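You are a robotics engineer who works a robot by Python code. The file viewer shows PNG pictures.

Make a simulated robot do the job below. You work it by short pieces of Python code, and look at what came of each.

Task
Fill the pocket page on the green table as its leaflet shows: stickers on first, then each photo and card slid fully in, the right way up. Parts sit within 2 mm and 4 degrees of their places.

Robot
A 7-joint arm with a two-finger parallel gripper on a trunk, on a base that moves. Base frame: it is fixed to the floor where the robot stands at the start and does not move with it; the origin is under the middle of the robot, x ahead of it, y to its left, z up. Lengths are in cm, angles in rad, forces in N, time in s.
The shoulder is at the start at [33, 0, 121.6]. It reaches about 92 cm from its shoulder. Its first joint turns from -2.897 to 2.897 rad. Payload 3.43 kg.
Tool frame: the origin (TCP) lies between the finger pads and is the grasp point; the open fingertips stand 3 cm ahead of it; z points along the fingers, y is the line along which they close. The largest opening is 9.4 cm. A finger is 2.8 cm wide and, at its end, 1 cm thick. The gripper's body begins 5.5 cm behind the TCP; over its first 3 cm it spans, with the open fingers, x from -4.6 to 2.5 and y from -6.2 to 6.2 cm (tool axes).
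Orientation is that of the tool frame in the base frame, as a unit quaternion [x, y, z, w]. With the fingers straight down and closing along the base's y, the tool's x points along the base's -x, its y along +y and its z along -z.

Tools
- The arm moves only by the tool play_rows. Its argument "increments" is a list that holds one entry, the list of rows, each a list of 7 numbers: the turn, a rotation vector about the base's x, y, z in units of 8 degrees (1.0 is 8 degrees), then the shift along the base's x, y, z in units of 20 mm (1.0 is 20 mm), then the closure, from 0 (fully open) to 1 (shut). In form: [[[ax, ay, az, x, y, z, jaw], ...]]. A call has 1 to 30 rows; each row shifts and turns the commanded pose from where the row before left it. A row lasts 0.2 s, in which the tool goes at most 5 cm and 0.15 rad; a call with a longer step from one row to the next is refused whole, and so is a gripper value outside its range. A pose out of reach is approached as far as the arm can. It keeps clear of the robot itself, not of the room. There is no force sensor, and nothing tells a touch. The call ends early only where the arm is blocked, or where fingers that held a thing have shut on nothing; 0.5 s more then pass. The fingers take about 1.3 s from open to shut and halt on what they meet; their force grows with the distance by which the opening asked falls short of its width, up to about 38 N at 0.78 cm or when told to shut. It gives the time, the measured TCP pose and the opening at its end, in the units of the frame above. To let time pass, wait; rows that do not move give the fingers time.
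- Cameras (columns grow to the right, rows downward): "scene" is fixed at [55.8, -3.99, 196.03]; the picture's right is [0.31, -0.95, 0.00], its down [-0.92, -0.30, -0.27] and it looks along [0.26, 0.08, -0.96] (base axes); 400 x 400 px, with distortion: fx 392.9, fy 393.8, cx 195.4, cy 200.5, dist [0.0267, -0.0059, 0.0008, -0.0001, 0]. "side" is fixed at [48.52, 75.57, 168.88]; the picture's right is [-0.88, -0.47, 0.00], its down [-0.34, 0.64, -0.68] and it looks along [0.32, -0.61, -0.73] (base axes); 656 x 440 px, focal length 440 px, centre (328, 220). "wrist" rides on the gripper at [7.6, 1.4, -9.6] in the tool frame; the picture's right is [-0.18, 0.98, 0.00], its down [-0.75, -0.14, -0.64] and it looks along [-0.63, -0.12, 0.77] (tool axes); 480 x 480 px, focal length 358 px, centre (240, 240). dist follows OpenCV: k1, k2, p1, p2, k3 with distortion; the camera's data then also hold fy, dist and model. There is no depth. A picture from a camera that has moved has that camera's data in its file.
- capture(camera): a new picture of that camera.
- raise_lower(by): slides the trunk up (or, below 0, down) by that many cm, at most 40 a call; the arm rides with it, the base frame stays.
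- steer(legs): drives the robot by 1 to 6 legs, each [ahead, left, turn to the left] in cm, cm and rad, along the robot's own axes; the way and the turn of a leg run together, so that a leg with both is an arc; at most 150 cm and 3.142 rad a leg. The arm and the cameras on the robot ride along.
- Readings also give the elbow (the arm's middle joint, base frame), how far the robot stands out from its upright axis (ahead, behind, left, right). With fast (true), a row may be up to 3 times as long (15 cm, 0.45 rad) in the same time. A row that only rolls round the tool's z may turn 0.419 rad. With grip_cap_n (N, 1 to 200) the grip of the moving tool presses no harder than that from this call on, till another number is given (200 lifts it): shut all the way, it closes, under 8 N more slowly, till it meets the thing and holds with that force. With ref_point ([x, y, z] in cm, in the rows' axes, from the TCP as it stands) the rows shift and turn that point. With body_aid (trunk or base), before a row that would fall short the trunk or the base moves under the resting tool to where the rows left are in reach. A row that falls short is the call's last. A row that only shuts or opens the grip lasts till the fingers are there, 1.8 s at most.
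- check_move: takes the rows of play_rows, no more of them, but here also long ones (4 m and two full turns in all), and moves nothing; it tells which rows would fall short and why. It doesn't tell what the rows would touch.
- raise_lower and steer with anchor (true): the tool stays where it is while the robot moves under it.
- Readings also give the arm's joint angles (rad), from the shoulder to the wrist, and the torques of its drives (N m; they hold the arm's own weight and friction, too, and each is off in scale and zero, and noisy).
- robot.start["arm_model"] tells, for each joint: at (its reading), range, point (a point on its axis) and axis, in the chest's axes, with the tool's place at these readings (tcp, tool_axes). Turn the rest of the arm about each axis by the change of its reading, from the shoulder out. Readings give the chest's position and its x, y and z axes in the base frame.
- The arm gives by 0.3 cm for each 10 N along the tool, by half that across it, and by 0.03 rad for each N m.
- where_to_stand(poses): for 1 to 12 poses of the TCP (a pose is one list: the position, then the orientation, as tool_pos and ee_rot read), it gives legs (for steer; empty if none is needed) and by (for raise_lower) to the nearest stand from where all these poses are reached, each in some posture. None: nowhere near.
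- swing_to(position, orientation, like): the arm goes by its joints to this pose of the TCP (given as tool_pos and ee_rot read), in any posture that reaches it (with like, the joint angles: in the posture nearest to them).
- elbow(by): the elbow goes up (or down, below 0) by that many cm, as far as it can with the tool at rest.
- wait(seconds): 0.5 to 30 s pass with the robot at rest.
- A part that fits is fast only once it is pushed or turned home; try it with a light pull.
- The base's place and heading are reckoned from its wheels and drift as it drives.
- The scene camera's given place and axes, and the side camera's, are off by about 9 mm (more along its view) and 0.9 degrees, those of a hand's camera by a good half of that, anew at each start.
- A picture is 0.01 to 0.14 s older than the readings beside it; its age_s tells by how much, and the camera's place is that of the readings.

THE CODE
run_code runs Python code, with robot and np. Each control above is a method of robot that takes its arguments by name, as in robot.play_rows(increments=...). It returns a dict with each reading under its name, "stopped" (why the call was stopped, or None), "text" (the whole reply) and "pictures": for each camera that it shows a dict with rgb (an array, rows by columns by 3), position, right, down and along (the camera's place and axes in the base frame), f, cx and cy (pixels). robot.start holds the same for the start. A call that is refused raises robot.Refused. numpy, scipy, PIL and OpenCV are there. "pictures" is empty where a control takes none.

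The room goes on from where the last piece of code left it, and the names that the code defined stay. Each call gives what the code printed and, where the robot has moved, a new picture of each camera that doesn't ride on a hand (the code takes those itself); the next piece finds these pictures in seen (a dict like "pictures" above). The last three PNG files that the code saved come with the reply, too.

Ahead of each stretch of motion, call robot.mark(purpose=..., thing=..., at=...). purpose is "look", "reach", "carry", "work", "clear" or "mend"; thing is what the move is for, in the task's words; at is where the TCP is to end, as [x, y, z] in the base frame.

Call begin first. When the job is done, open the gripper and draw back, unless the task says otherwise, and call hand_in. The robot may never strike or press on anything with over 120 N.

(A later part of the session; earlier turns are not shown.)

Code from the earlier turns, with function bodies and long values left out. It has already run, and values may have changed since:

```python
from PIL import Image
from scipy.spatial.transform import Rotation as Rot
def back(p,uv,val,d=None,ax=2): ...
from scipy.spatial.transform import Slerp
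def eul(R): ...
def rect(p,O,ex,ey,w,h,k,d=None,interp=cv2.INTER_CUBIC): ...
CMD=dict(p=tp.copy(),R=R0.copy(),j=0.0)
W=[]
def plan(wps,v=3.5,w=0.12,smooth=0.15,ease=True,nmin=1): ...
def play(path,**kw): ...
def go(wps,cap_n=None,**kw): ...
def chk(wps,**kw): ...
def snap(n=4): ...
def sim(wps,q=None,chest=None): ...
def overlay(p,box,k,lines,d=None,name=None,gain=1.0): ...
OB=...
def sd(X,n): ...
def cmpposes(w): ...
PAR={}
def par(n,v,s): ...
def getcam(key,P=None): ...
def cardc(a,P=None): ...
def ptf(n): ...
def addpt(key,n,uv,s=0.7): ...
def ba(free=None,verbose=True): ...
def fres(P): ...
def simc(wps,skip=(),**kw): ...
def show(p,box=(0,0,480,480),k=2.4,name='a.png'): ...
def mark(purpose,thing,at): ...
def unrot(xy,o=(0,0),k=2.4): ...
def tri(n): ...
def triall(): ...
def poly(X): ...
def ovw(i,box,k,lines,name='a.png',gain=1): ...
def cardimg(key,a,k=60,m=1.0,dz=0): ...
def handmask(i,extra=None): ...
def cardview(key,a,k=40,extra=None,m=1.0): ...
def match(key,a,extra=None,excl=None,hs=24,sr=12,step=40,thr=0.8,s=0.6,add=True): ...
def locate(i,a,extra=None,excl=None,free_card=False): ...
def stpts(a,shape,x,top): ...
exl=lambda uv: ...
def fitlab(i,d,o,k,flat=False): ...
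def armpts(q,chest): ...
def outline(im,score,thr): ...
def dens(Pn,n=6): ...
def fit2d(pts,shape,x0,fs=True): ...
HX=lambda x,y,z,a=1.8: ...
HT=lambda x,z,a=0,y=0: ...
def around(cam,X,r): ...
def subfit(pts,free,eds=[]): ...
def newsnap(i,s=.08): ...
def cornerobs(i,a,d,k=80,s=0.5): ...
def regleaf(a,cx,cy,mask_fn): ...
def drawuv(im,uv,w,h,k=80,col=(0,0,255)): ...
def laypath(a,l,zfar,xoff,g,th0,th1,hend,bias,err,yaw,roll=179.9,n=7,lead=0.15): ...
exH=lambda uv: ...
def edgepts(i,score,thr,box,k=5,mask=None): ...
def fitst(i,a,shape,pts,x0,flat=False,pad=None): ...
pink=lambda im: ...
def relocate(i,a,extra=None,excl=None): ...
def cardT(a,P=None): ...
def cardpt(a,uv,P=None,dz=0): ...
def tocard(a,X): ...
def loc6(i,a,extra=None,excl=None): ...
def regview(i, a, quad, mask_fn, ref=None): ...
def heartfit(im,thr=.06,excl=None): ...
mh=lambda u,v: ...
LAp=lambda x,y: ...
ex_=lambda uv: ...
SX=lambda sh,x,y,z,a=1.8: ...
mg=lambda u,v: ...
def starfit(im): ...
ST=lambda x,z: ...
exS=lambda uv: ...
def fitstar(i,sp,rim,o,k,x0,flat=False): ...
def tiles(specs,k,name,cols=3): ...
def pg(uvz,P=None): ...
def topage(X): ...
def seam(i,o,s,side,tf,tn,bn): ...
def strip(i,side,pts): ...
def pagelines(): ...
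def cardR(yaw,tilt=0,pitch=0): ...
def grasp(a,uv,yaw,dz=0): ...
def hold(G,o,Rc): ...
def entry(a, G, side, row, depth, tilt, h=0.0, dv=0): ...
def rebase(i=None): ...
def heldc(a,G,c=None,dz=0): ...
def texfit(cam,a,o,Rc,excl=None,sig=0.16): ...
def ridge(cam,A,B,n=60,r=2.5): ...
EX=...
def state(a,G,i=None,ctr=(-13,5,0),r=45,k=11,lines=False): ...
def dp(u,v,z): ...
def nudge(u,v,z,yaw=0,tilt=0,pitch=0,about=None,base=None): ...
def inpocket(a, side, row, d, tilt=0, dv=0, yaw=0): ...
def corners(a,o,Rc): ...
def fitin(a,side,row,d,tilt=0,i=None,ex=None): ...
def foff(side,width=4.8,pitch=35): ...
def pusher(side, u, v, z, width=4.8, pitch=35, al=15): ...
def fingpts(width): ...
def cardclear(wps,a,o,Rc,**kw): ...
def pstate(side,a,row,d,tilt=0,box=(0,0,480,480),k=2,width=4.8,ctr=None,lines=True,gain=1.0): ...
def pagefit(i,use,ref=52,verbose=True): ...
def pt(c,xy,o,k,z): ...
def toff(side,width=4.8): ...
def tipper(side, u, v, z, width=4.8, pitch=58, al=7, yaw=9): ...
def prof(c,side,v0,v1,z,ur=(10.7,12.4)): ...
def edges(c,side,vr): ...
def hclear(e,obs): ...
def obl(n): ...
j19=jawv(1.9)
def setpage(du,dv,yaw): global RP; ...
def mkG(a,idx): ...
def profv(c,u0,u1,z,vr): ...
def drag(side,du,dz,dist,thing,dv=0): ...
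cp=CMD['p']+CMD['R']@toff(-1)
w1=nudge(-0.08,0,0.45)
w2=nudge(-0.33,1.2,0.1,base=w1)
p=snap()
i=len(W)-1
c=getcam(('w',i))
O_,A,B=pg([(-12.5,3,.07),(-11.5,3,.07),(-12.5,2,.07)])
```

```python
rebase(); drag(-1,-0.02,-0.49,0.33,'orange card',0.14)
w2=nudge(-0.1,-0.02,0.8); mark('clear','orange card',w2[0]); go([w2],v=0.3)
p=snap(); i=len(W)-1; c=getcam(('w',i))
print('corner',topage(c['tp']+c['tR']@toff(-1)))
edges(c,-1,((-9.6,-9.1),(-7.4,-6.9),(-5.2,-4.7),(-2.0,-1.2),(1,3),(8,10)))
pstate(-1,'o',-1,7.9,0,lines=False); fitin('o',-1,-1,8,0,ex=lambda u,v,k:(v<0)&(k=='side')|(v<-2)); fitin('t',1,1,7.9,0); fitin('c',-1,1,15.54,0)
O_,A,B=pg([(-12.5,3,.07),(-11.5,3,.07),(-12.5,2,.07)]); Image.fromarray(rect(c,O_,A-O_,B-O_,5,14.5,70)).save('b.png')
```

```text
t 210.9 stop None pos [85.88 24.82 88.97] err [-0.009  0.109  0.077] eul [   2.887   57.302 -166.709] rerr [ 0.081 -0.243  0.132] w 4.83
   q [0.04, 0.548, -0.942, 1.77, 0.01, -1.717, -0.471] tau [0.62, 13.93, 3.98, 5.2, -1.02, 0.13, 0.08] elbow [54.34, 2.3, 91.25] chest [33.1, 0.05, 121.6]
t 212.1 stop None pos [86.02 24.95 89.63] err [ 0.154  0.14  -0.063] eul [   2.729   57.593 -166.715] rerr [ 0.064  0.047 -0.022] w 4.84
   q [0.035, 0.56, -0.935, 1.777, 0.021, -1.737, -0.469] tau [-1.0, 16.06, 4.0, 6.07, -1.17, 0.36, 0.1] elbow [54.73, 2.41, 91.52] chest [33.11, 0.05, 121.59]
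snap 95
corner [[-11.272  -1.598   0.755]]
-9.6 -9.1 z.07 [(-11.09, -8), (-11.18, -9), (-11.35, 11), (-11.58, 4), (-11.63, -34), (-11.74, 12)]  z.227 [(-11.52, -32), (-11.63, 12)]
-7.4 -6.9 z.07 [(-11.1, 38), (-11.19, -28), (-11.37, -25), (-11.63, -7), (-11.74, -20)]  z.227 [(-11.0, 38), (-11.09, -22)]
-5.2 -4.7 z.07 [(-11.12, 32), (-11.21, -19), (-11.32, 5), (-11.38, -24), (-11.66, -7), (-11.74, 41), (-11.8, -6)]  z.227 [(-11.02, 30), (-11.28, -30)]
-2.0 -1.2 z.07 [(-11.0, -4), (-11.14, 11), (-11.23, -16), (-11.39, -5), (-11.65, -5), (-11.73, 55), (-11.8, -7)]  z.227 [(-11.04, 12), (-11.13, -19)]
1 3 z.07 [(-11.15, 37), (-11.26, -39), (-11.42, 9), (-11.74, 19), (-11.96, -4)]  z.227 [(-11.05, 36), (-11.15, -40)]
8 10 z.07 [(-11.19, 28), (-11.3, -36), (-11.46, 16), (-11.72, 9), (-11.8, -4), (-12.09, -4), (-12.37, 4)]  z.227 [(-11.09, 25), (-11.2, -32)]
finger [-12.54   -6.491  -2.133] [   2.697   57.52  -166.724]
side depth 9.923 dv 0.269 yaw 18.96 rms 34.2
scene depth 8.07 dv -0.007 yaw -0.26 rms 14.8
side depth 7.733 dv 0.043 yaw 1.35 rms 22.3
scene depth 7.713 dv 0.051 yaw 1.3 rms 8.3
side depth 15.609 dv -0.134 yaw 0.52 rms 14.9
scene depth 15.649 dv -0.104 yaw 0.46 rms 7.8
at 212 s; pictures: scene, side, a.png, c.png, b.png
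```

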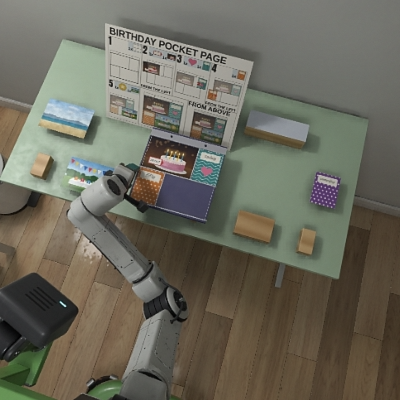

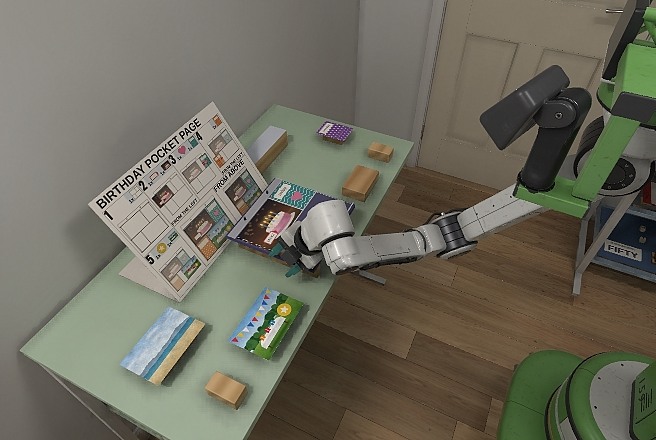

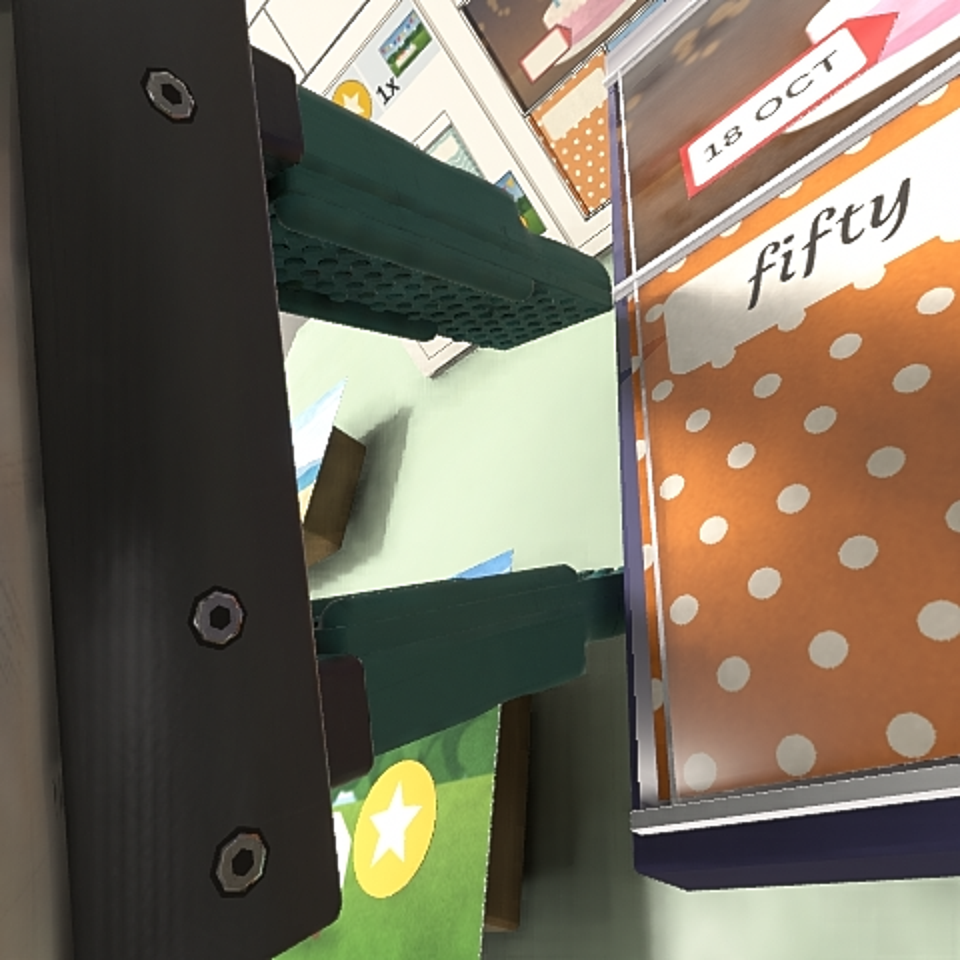

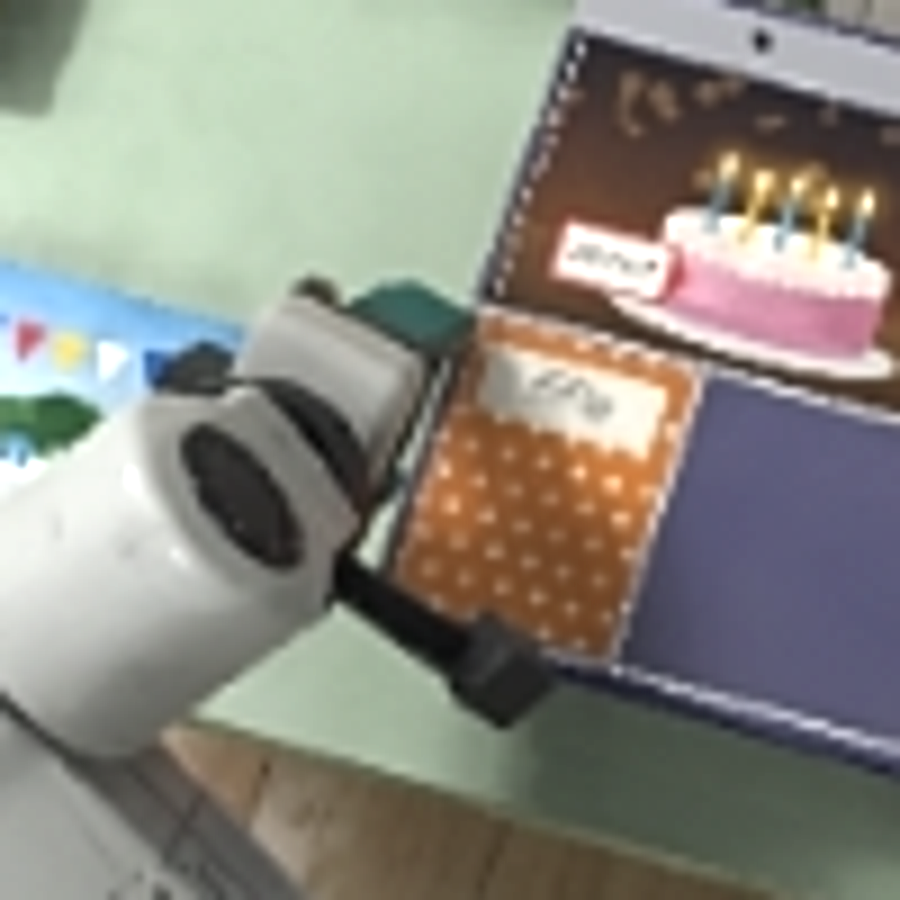

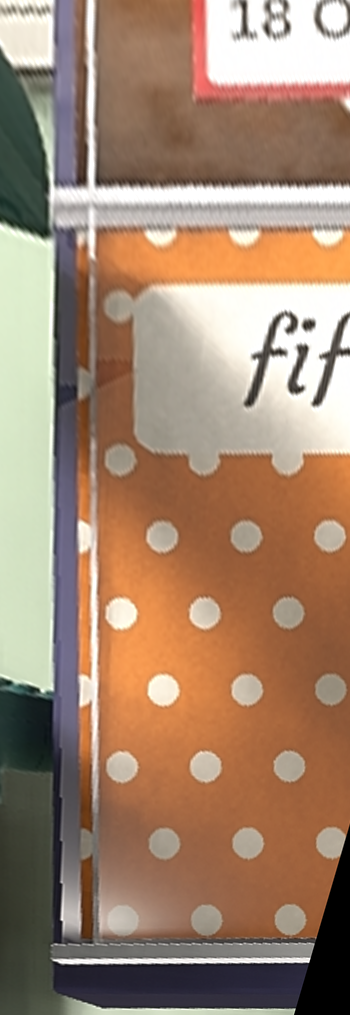

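```python
xs=np.mean([texfit(getcam((kk,82)),'g',*cardT('g'))[2] for kk in ('side','scene')],0); print(xs, texfit(getcam(('side',95)),'g',*cardT('g'))[2])
PAR['card_g']=PAR['card_g']+[xs[1],-xs[0],xs[2]]
OB['teal']=((83.25,53.75,81.8),(3.7,2.0,1.76)); OB['orange']=((85.7,-30.25,81.8),(3.6,1.8,1.76))
pk,Rk,Gg=grasp('g',(7.61-1.0,-5.085+1.3),0,0.0); pre=pk-2.8*Rk[:,2]
rebase(); Rm=Slerp([0,1],Rot.from_matrix([CMD['R'],Rk]))
wps=[nudge(-1.3,-1.2,0.8),(pre+[-0.3,-2.5,3.0],Rm(0.85).as_matrix(),j19),(pre,Rk,j19)]
kw=dict(v=2.2,w=0.11)
print([min(round(float(sd(p_+fingpts(9.4*(1-j))@R_.T,n).min()),1) for p_,R_,j in plan(wps,**kw)) for n in ('page','garden','table')]); simc(wps+[(pk,Rk,j19)],**kw)
e0=entry('g',Gg,1,-1,-1.9,2.5,0.7)
carry=[(pk+[0,-0.3,8.5],Rk,1),((e0[0][0],-14,91.3),e0[1],1),(*e0,1)]
allw=wps+[(pk,Rk,j19)]+carry+[(*entry('g',Gg,1,-1,12,0,0),1)]
sim(allw); print(chk(allw))
```

```text
[-0.043  0.009 -0.026] [-0.066 -0.007  0.017]
[0.8, 0.9, 1.5]
rows 14 qend [ 0.26  0.12 -1.3   1.41 -1.53 -0.99  0.15] margin 0.26 [(4.4, ('body', 'page')), (4.8, ('body', 'table')), (5.4, ('box', 'table')), (7.2, ('body', 'garden')), (7.7, ('box', 'garden'))]
[84.71  26.108 90.513] [   3.   58. -167.] q [ 0.01  0.56 -0.94  1.8   0.01 -1.78 -0.44] elb [54.8  2.9 91.4] wr [ 73.7  25.6 107.8] a6 [ 0.69 -0.59  0.42] 
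[73.941 28.23  86.566] [   1.    9. -178.] q [ 0.32 -0.13 -1.18  1.7  -1.42 -0.85 -0.21] elb [30.9  4.4 84.6] wr [53.7 27.9 89.6] a6 [ 0.15 -0.23  0.96] 
[74.241 30.73  83.566] [  2.   0. 180.] q [ 0.28 -0.03 -1.2   1.47 -1.68 -0.9   0.14] elb [34.4  3.3 84.5] wr [53.8 30.1 83.6] a6 [-0.    0.14  0.99] 
[77.039 30.819 83.566] [  2.   0. 180.] q [ 0.22  0.1  -1.23  1.42 -1.56 -0.97  0.15] elb [38.7  2.4 84.8] wr [56.5 30.2 83.6] a6 [-0.    0.15  0.99] 
[77.039 30.519 92.066] [  2.   0. 180.] q [ 0.18  0.12 -1.21  1.66 -1.37 -1.02 -0.16] elb [39.5  2.5 85. ] wr [56.5 29.9 92.1] a6 [ 0.01 -0.16  0.99] 
[ 80.227 -14.     91.3  ] [  2.   0. 178.] q [-0.75 -0.38  0.78  2.09  0.13 -0.24 -1.48] elb [26.7 -9.5 86.1] wr [ 59.7 -14.7  91.3] a6 [ 0.03 -0.99  0.13] 
[ 80.227 -16.433  88.892] [  2.   0. 178.] q [-0.82 -0.42  0.86  2.01  0.2  -0.15 -1.5 ] elb [ 26.4 -11.3  86.7] wr [ 59.7 -17.1  88.9] a6 [ 0.03 -0.99  0.12] 
[79.759 -2.554 87.572] [  2.   0. 180.] q [ 0.02 -0.29 -0.1   2.   -0.29 -0.15 -1.31] elb [26.   0.5 85. ] wr [59.3 -3.2 87.6] a6 [ 0.03 -0.97  0.26] 
every row is in reach
at 212 s; pictures: scene, side
```

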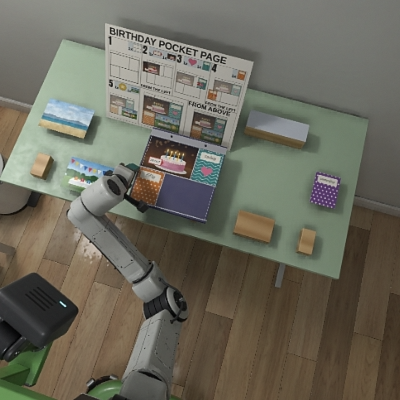

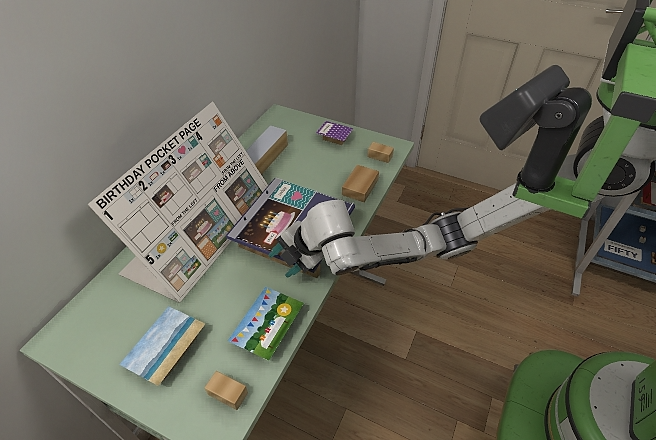

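```python
for yaw in (-12,-18):
    pk,Rk,Gg=grasp('g',(7.61-0.75,-5.085+1.0),yaw,0.0); pre=pk-2.8*Rk[:,2]
    Rm=Slerp([0,1],Rot.from_matrix([CMD['R'],Rk]))
    wps=[nudge(-1.3,-1.2,1.0),(pre+[-0.5,-2.8,3.4],Rm(0.85).as_matrix(),j19),(pre,Rk,j19)]
    print([min(round(float(sd(p_+fingpts(9.4*(1-j))@R_.T,n).min()),1) for p_,R_,j in plan(wps,**kw)) for n in ('page','garden','table')]); simc(wps+[(pk,Rk,j19)],**kw)
    e0=entry('g',Gg,1,-1,-1.9,2.5,0.7)
    carry=[(pk+[0,-0.3,8.5],Rk,1),((e0[0][0],-14,91.3),e0[1],1),(*e0,1)]
    allw=wps+[(pk,Rk,j19)]+carry+[(*entry('g',Gg,1,-1,11.5,0,0),1),(*entry('g',Gg,1,-1,8,0,0),1),pusher(1,16,-4.2,-1.2,al=-2),pusher(1,12,-4.2,-1.1,al=-2),tipper(1,11.8,-5.3,.5)]
    sim(allw); print(chk(allw))
```

```text
[0.8, 1.1, 1.5]
rows 15 qend [-0.    0.34 -1.35  1.3  -1.26 -1.45  0.19] margin 0.25 [(4.4, ('body', 'page')), (4.4, ('body', 'table')), (4.6, ('box', 'table')), (6.8, ('body', 'garden')), (6.8, ('box', 'garden'))]
[84.71  26.108 90.713] [   3.   58. -167.] q [ 0.    0.57 -0.94  1.81  0.02 -1.78 -0.44] elb [54.9  3.  91.5] wr [ 73.7  25.6 108. ] a6 [ 0.69 -0.59  0.42] 
[73.537 28.879 86.966] [  -9.    9. -179.] q [ 0.2   0.16 -1.39  1.62 -1.25 -1.37 -0.09] elb [40.1  2.4 85.1] wr [53.5 32.2 90.1] a6 [ 0.13 -0.13  0.98] 
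[74.037 31.679 83.566] [-10.   0. 180.] q [-0.    0.29 -1.37  1.33 -1.29 -1.49  0.17] elb [44.5  3.7 86.3] wr [53.9 35.3 83.6] a6 [0.03 0.17 0.99] 
[76.793 31.185 83.566] [-10.   0. 180.] q [ 0.    0.33 -1.35  1.3  -1.26 -1.45  0.19] elb [46.   3.7 86.8] wr [56.6 34.8 83.6] a6 [0.03 0.18 0.98] 
[76.793 30.885 92.066] [-10.   0. 180.] q [ 0.03  0.35 -1.33  1.55 -1.22 -1.48 -0.06] elb [46.8  3.3 87.1] wr [56.6 34.5 92.1] a6 [-0.01 -0.06  1.  ] 
[ 79.98 -14.    91.3 ] [-10.  -1. 178.] q [-0.11 -0.23  0.22  2.04 -0.31 -0.25 -1.26] elb [28.2 -1.3 84.7] wr [ 59.8 -10.4  91.1] a6 [-0.17 -0.92  0.34] 
[ 79.98  -16.068  88.876] [-10.  -1. 178.] q [-0.17 -0.24  0.32  1.97 -0.22 -0.17 -1.32] elb [28.1 -2.  84.7] wr [ 59.8 -12.5  88.7] a6 [-0.17 -0.94  0.29] 
[79.529 -2.688 87.572] [-10.   0. 180.] q [ 0.84 -0.38 -0.74  1.9  -0.84 -0.05 -0.98] elb [27.5 10.1 86.1] wr [59.3  0.9 87.6] a6 [-0.15 -0.82  0.56] 
[79.647 -6.186 87.572] [-10.   0. 180.] q [ 0.62 -0.31 -0.52  1.91 -0.74 -0.09 -0.98] elb [27.5  6.3 85.3] wr [59.5 -2.6 87.6] a6 [-0.15 -0.82  0.56] 
[87.392 -5.781 90.666] [   3.   35. -178.] q [ 0.1   0.14 -0.1   2.09  0.06 -1.27 -1.57] elb [42.1 -0.5 85.4] wr [ 70.6  -6.8 102.4] a6 [ 0.03 -1.   -0.03] 
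[87.257 -1.784 90.766] [   3.   35. -178.] q [ 0.04  0.13 -0.15  2.09 -0.03 -1.26 -1.47] elb [41.6  0.3 85.3] wr [ 70.5  -2.8 102.5] a6 [ 0.09 -1.    0.04] 
[83.102 -1.966 89.443] [ -0.  57. 167.] q [ 0.05  0.23 -0.18  2.1  -0.04 -1.76 -1.67] elb [45.2  0.2 86.4] wr [ 72.   -1.9 106.7] a6 [ 0.11 -0.99  0.07] 
every row is in reach
[0.8, 1.0, 1.5]
rows 15 qend [-0.13  0.42 -1.33  1.22 -1.14 -1.62  0.23] margin 0.25 [(3.9, ('body', 'table')), (3.9, ('box', 'table')), (4.4, ('body', 'page')), (6.1, ('box', 'garden')), (6.3, ('body', 'garden'))]
[84.71  26.108 90.713] [   3.   58. -167.] q [ 0.    0.57 -0.94  1.81  0.02 -1.78 -0.44] elb [54.9  3.  91.5] wr [ 73.7  25.6 108. ] a6 [ 0.69 -0.59  0.42] 
[73.675 29.471 86.966] [ -15.    9. -179.] q [ 0.05  0.28 -1.38  1.55 -1.14 -1.59 -0.02] elb [44.3  3.2 86.2] wr [54.1 34.6 90.1] a6 [ 0.14 -0.07  0.99] 
[74.175 32.271 83.566] [-16.   0. 180.] q [-0.16  0.39 -1.34  1.25 -1.16 -1.68  0.21] elb [47.2  6.  87.6] wr [54.5 38.  83.6] a6 [0.06 0.2  0.98] 
[76.865 31.49  83.566] [-16.   0. 180.] q [-0.13  0.41 -1.34  1.22 -1.14 -1.62  0.23] elb [48.3  5.7 88. ] wr [57.2 37.2 83.6] a6 [0.06 0.22 0.97] 
[76.865 31.19  92.066] [-16.   0. 180.] q [-0.08  0.44 -1.32  1.47 -1.14 -1.66 -0.02] elb [49.5  4.9 88.5] wr [57.2 36.9 92.1] a6 [-0.   -0.02  1.  ] 
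[ 80.051 -14.     91.3  ] [-16.  -1. 178.] q [ 1.59  0.95 -2.3   1.92 -1.09 -1.03  0.34] elb [ 35.3 -28.8  98.1] wr [60.4 -8.3 91. ] a6 [0.09 0.36 0.93] 
[ 80.051 -15.763  88.862] [-16.  -1. 178.] q [ 1.61  0.96 -2.31  1.83 -1.15 -1.    0.44] elb [ 34.9 -28.9  98.2] wr [ 60.4 -10.1  88.6] a6 [0.12 0.45 0.88] 
[79.6   -2.382 87.572] [-16.   0. 180.] q [ 1.45  0.7  -2.33  1.85 -1.16 -1.18  0.24] elb [ 38.3 -21.5  91.6] wr [59.9  3.3 87.6] a6 [0.06 0.22 0.97] 
[79.718 -5.88  87.572] [-16.   0. 180.] q [ 1.5   0.77 -2.34  1.85 -1.15 -1.14  0.3 ] elb [ 37.4 -23.7  93.2] wr [60.  -0.2 87.6] a6 [0.08 0.28 0.96] 
[87.392 -5.781 90.666] [   3.   35. -178.] q [ 1.24  1.2  -2.08  2.08  0.02 -0.94 -0.14] elb [ 47.3 -30.9 106.4] wr [ 70.6  -6.8 102.4] a6 [ 0.57 -0.15  0.81] 
[87.257 -1.784 90.766] [   3.   35. -178.] q [ 1.15  1.16 -2.07  2.1  -0.   -1.04 -0.12] elb [ 49.6 -29.1 105.3] wr [ 70.5  -2.8 102.5] a6 [ 0.57 -0.13  0.81] 
[83.102 -1.966 89.443] [ -0.  57. 167.] q [ 1.05  1.44 -2.08  2.21  0.54 -1.15 -0.3 ] elb [ 54.3 -29.9 114.8] wr [ 72.   -1.9 106.7] a6 [ 0.84 -0.08  0.54] 
every row is in reach
at 212 s; pictures: scene, side
```

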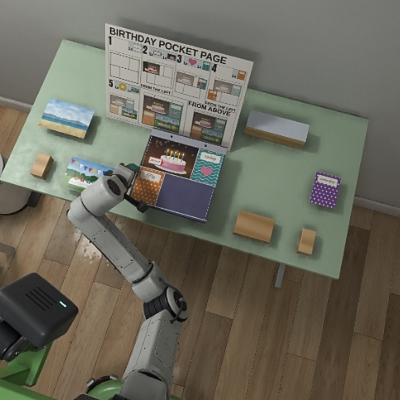

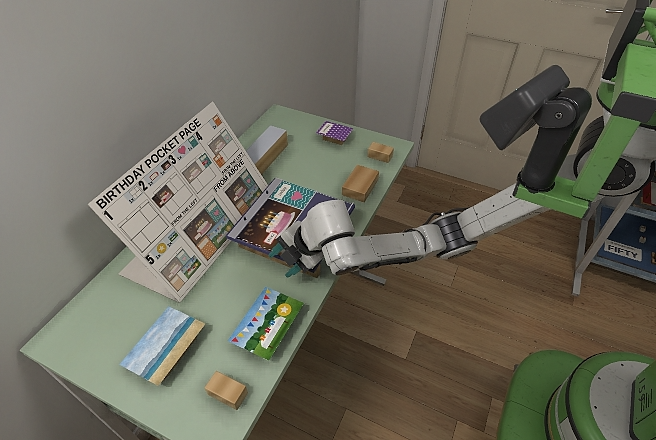

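```python
c85=getcam(('w',85)); print('block corner',tocard('g',back(c85,unrot((552,903),(0,0),2),80.05)),'card corner',tocard('g',back(c85,unrot((621,708),(0,0),2),83.55)))
pk,Rk,Gg=grasp('g',(7.61-0.62,-5.085+1.05),-19,0.0); pre=pk-2.8*Rk[:,2]
Rm=Slerp([0,1],Rot.from_matrix([CMD['R'],Rk]))
wps=[nudge(-1.3,-1.2,1.1),(pre+[-0.5,-2.8,3.6],Rm(0.85).as_matrix(),j19),(pre,Rk,j19)]
print([min(round(float(sd(p_+fingpts(9.4*(1-j))@R_.T,n).min()),1) for p_,R_,j in plan(wps,**kw)) for n in ('page','garden','table')])
mark('reach','garden photo',pk)
go(wps,**kw)
p=snap(); cmpposes(p); i=len(W)-1; c=getcam(('w',i)); print(c['tp']-pre,eul(c['tR']))
ovw(i,(0,0,480,480),2,[(poly(cardc('g')),(255,0,0))],'a.png'); ovw(i,(240,160,440,320),6,[],'b.png')
cm=getcam(('scene',i)); overlay(cm,around(cm,pg((-8,0,0)),80),6,[],name='c.png',gain=1.2)
USE4={'scene':['nearC','nearR'],'side':['nearC','nearR']}
fitin('o',-1,-1,8,0); fitin('t',1,1,7.9,0); fitin('c',-1,1,15.54,0); pagefit(i,USE4)
```

```text
block corner [[ 5.544 -3.693 -3.541]] card corner [[ 7.712 -5.22  -0.041]]
[0.8, 1.1, 1.5]
t 215.4 stop None pos [74.21 32.25 83.49] err [-0.049  0.011 -0.076] eul [ -17.248   -0.113 -179.983] rerr [-0.017 -0.113 -0.07 ] w 2.02
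   q [-0.173, 0.403, -1.344, 1.234, -1.141, -1.7, 0.225] tau [-0.21, 11.22, 3.53, 6.51, -1.09, -0.27, 0.05] elbow [47.46, 5.94, 88.02] chest [33.11, 0.05, 121.62]
snap 96
read [-0.049  0.011 -0.076] cam [-0.25  -0.147 -0.145] fk [-0.1    0.    -0.027] | rot read [-0.017 -0.113 -0.07 ] fk [ 0.01  -0.129  0.066]
[-0.144 -0.029 -0.076] [ -17.189   -0.104 -179.972]
side depth 8.06 dv -0.037 yaw 0.73 rms 15.9
scene depth 8.087 dv -0.034 yaw 0.71 rms 6.3
side depth 7.733 dv 0.044 yaw 1.36 rms 22.2
scene depth 7.713 dv 0.051 yaw 1.31 rms 8.3
side depth 15.61 dv -0.13 yaw 0.48 rms 14.3
scene depth 15.648 dv -0.104 yaw 0.47 rms 7.8
scene nearC [ 0.06  0.    0.   -0.07]
scene nearR [-0.09 -0.14 -0.17 -0.28]
side nearC [ 0.05  0.01 -0.03 -0.06]
side nearR [-0.08 -0.15 -0.21 -0.23]
page du dv dz yaw slope_u slope_v [-0.007 -0.002  0.006  0.427 -0.139 -0.001] res 0.009124501042108657
at 215 s; pictures: scene, side, a.png, b.png, c.png
```

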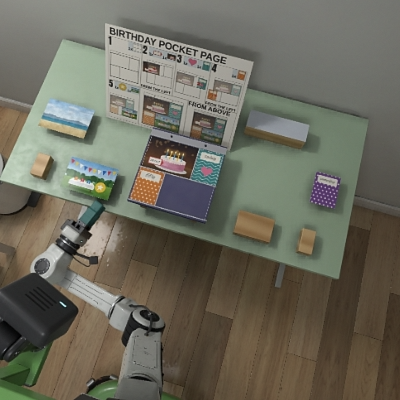

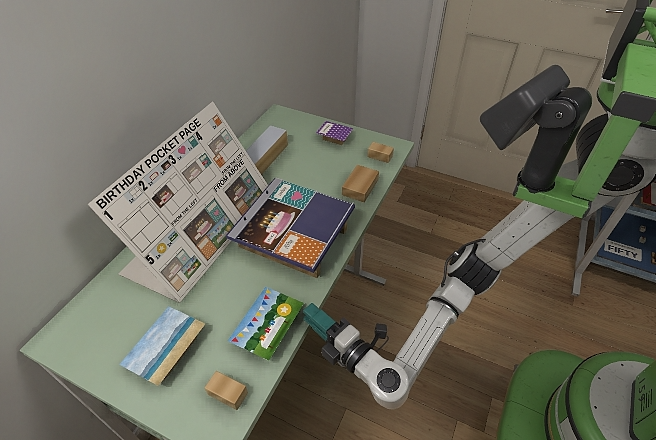

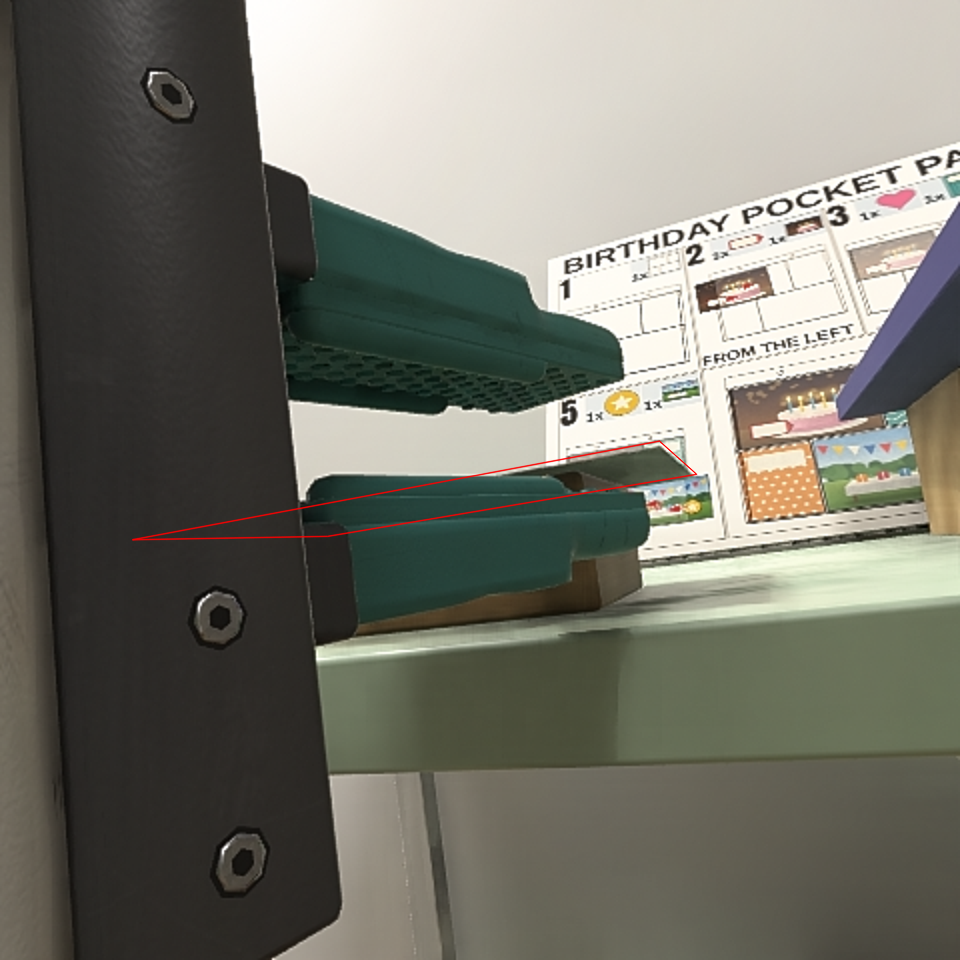

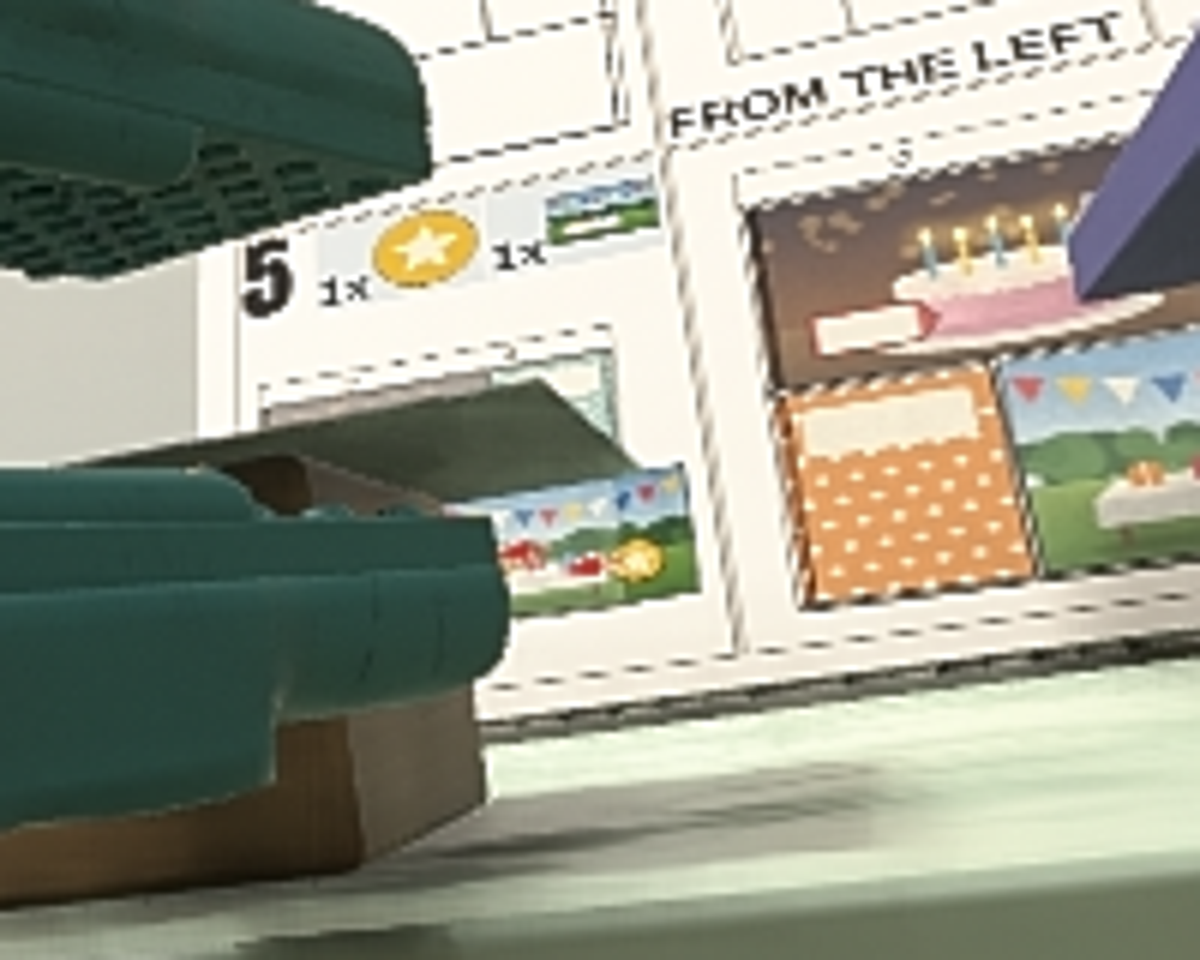

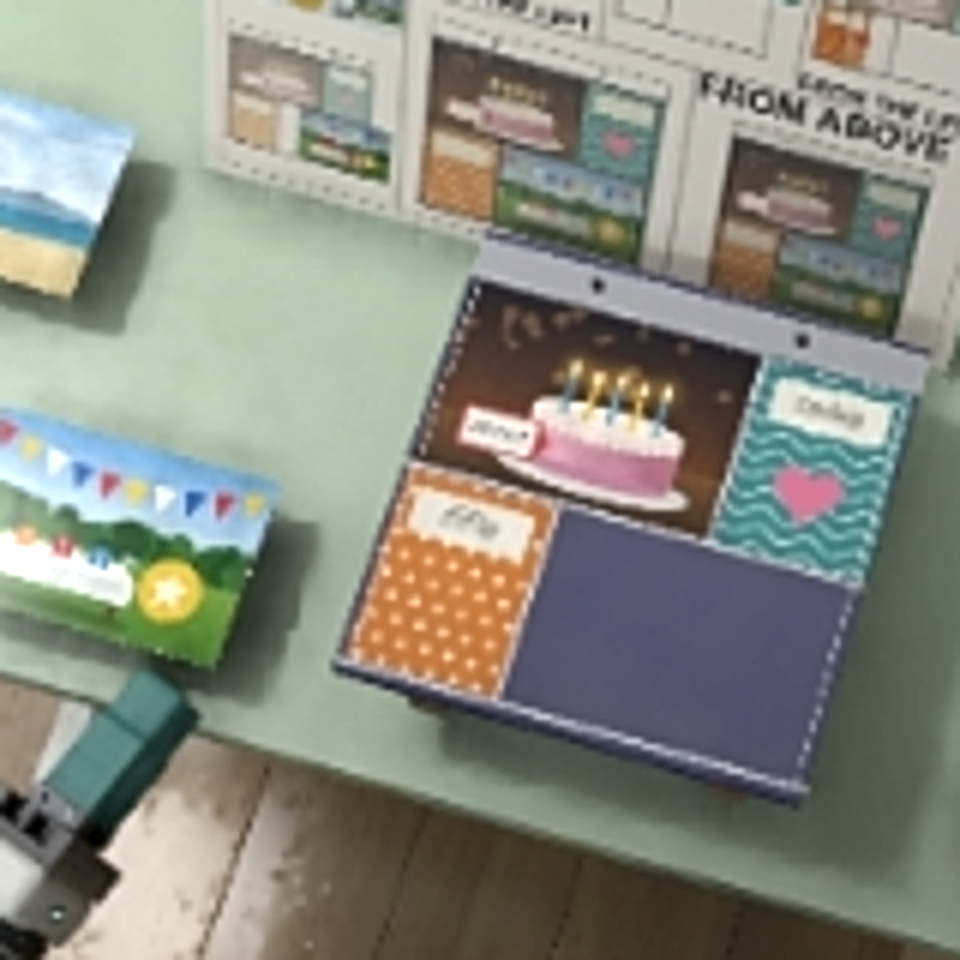

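```python
setpage(0.133,-0.005,0.42)
rebase(); pkk=pk+[-0.05,0,0.0]
go([(pkk,Rk,j19)],v=0.9)
p=snap(1)
play([(CMD['p'],CMD['R'],1.0)])
p=snap(); i=len(W)-1; c=getcam(('w',i)); print(c['tp']-pk,eul(c['tR']))
ovw(i-1,(220,150,480,290),5,[(poly(cardc('g')),(255,0,0))],'a.png')
for kk in ('side','scene'): print(kk,texfit(getcam((kk,i)),'g',*cardT('g'),lambda u,v:(u>3)&(v<-1.5))[2:])
Gg=mkG('g',[i-1,i]); ovw(i,(220,150,480,290),5,[(poly(heldc('g',Gg,c)),(255,0,0))],'b.png')
ea=entry('g',Gg,1,-1,-1.9,2.0,0.75); e0=entry('g',Gg,1,-1,-0.6,2.0,0.25)
carry=[(pk+[0,0,8.0],Rk,1),(pk+[0.5,-6,8.0],Rk,1),((e0[0][0],-13.5,91.3),e0[1],1),(*ea,1)]
print([round(float(topage(p_+heldc('g',Gg)@R_.T)[:,2].min()),1) for p_,R_,j in plan(carry,v=2.6)]); simc(carry,skip=('garden',))
print([round(float(sd(p_+np.vstack([fingpts(0),heldc('g',Gg)])@R_.T,'page').min()),1) for p_,R_,j in plan(carry,v=2.6)]); print(chk(carry,v=2.6))
```

```text
t 216.9 stop None pos [77.02 31.3  83.65] err [ 0.136 -0.112  0.084] eul [ -17.2     -0.048 -179.935] rerr [ 0.048 -0.065 -0.022] w 2.02
   q [-0.138, 0.424, -1.332, 1.215, -1.131, -1.642, 0.229] tau [-0.76, 12.48, 3.24, 5.75, -1.14, -0.25, 0.04] elbow [48.33, 5.7, 88.22] chest [33.11, 0.05, 121.62]
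snap 97
t 218.5 stop None pos [77.01 31.33 83.55] err [ 0.126 -0.082 -0.016] eul [-17.087   0.162 179.918] rerr [-0.031  0.179  0.091] w 0.01
   q [-0.141, 0.426, -1.33, 1.211, -1.129, -1.642, 0.23] tau [-0.36, 13.0, 3.26, 5.61, -1.23, -0.31, -0.01] elbow [48.28, 5.95, 88.14] chest [33.11, 0.05, 121.62]
snap 98
[ 0.009 -0.09   0.029] [-17.157   0.086 179.917]
side (array([-0.007,  0.025,  0.061]), np.float64(21.62035378066243))
scene (array([-0.016,  0.049,  0.048]), np.float64(10.545214191330636))
[-8.003 -0.025  4.506] -18.986409404127155
[-3.1, -0.9, 1.4, 3.0, 3.9, 4.0, 4.0, 4.0, 3.9, 3.9, 3.8, 3.8, 3.7, 3.7, 3.6, 3.6, 3.5, 3.5, 3.4, 3.4, 3.1, 2.5, 1.4, 0.8]
rows 19 qend [ 1.63  0.92 -2.29  1.82 -1.16 -0.96  0.43] margin 0.27 [(3.8, ('body', 'table')), (4.2, ('box', 'table')), (5.3, ('box', 'page')), (5.6, ('body', 'page')), (5.8, ('body', 'cake'))]
[5.8, 5.8, 5.6, 5.0, 4.0, 2.8, 2.7, 2.7, 2.6, 2.5, 2.5, 2.4, 2.3, 2.2, 2.2, 2.1, 2.1, 3.1, 3.2, 3.1, 2.9, 2.2, 1.8, 2.1]
every row is in reach
at 219 s; pictures: scene, side, a.png, b.png
```

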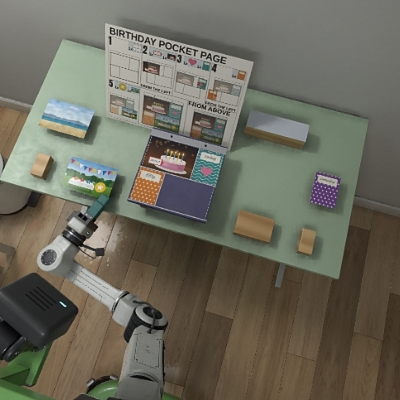

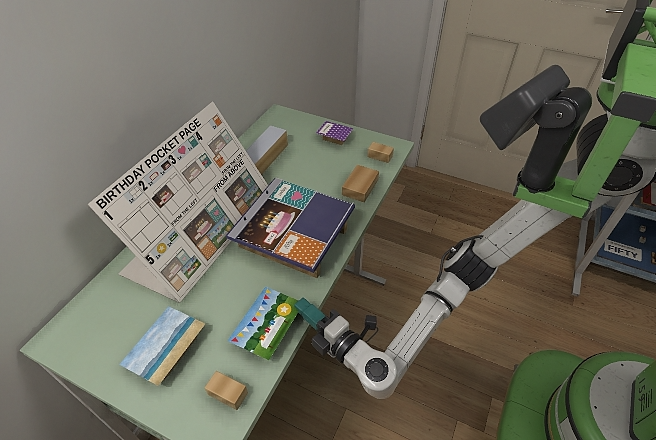

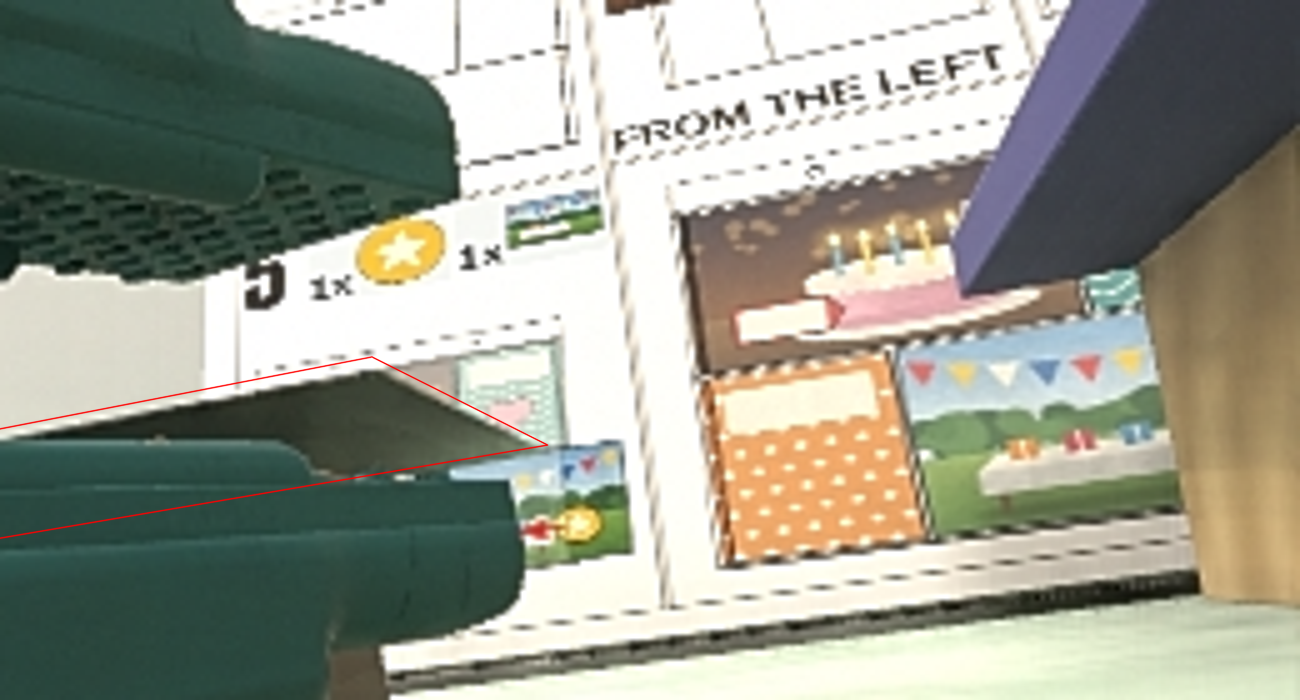

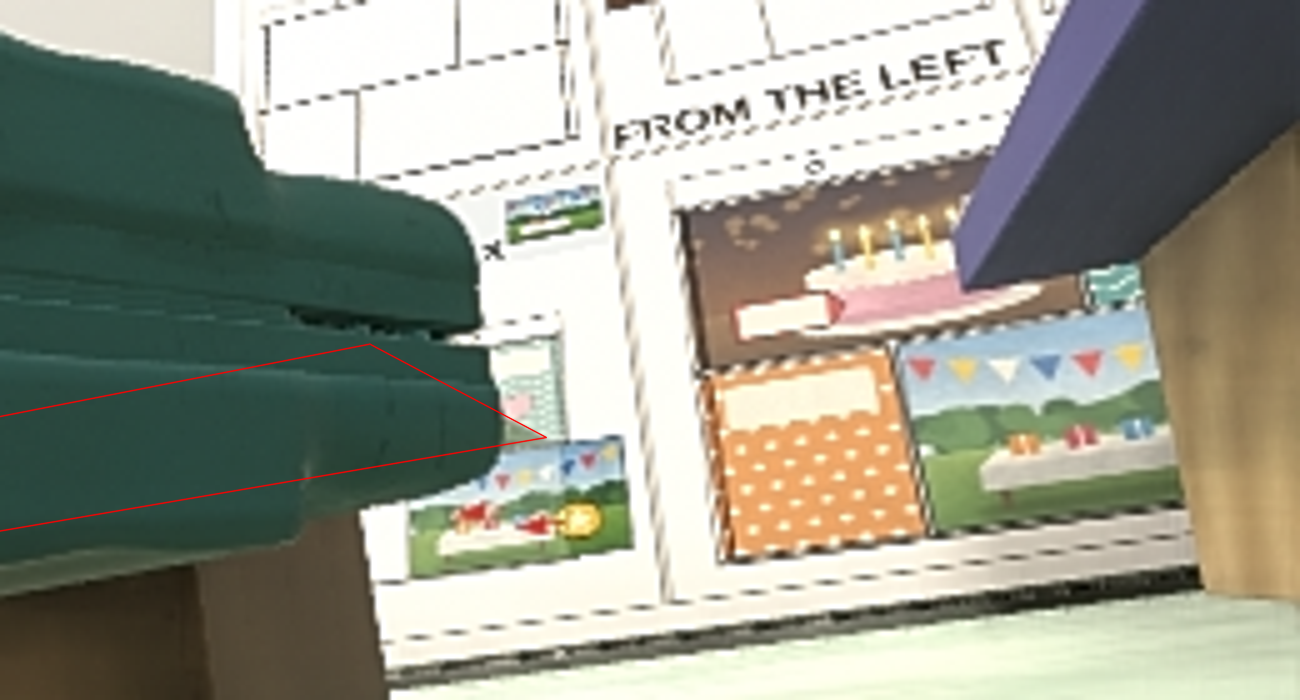

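```python
path=plan(carry,v=2.6); sv=dict(CMD); CMD.update(p=ea[0],R=ea[1]); path+=plan([(*e0,1)],v=0.45,ease=False); CMD.update(sv); print(len(path))
mark('carry','garden photo',entry('g',Gg,1,-1,11.5,0,0)[0])
play(path)
p=snap(); cmpposes(p); EX['g']=lambda u,v:(u>3.5)&(v<-2); state('g',Gg,ctr=(15,-5,0),r=45,k=11)
i=len(W)-1; c=getcam(('w',i)); ovw(i,(0,0,480,480),2,[],'a.png')
```

```text
28
t 224.4 stop None pos [ 80.33 -14.77  88.42] err [0.081 0.08  0.12 ] eul [-16.673  -0.526 177.992] rerr [-0.076  0.153  0.012] w 0.01
   q [1.573, 0.941, -2.314, 1.82, -1.136, -1.031, 0.436] tau [-0.42, 10.54, 6.7, 5.29, -0.7, -0.67, 0.06] elbow [35.84, -28.62, 97.63] chest [33.11, 0.04, 121.6]
snap 99
read [0.081 0.08  0.12 ] cam [-0.11  -0.108  0.011] fk [ 0.12  -0.019  0.088] | rot read [-0.076  0.153  0.012] fk [-0.135  0.098  0.056]
tool [ 80.269 -14.851  88.383] [-16.653  -0.599 177.973]
pred ctr [20.033 -5.286  0.625] 
 [[ 12.425  -0.206   0.337]
 [ 27.635  -0.197   0.897]
 [ 27.64  -10.367   0.914]
 [ 12.431 -10.376   0.353]]
side d [0.115 0.082 0.121] rms 17.4 ctr [20.148 -5.204  0.629]
scene d [0.028 0.072 0.139] rms 10.1 ctr [20.061 -5.214  0.626]
at 224 s; pictures: scene, side, b.png, c.png, a.png
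```

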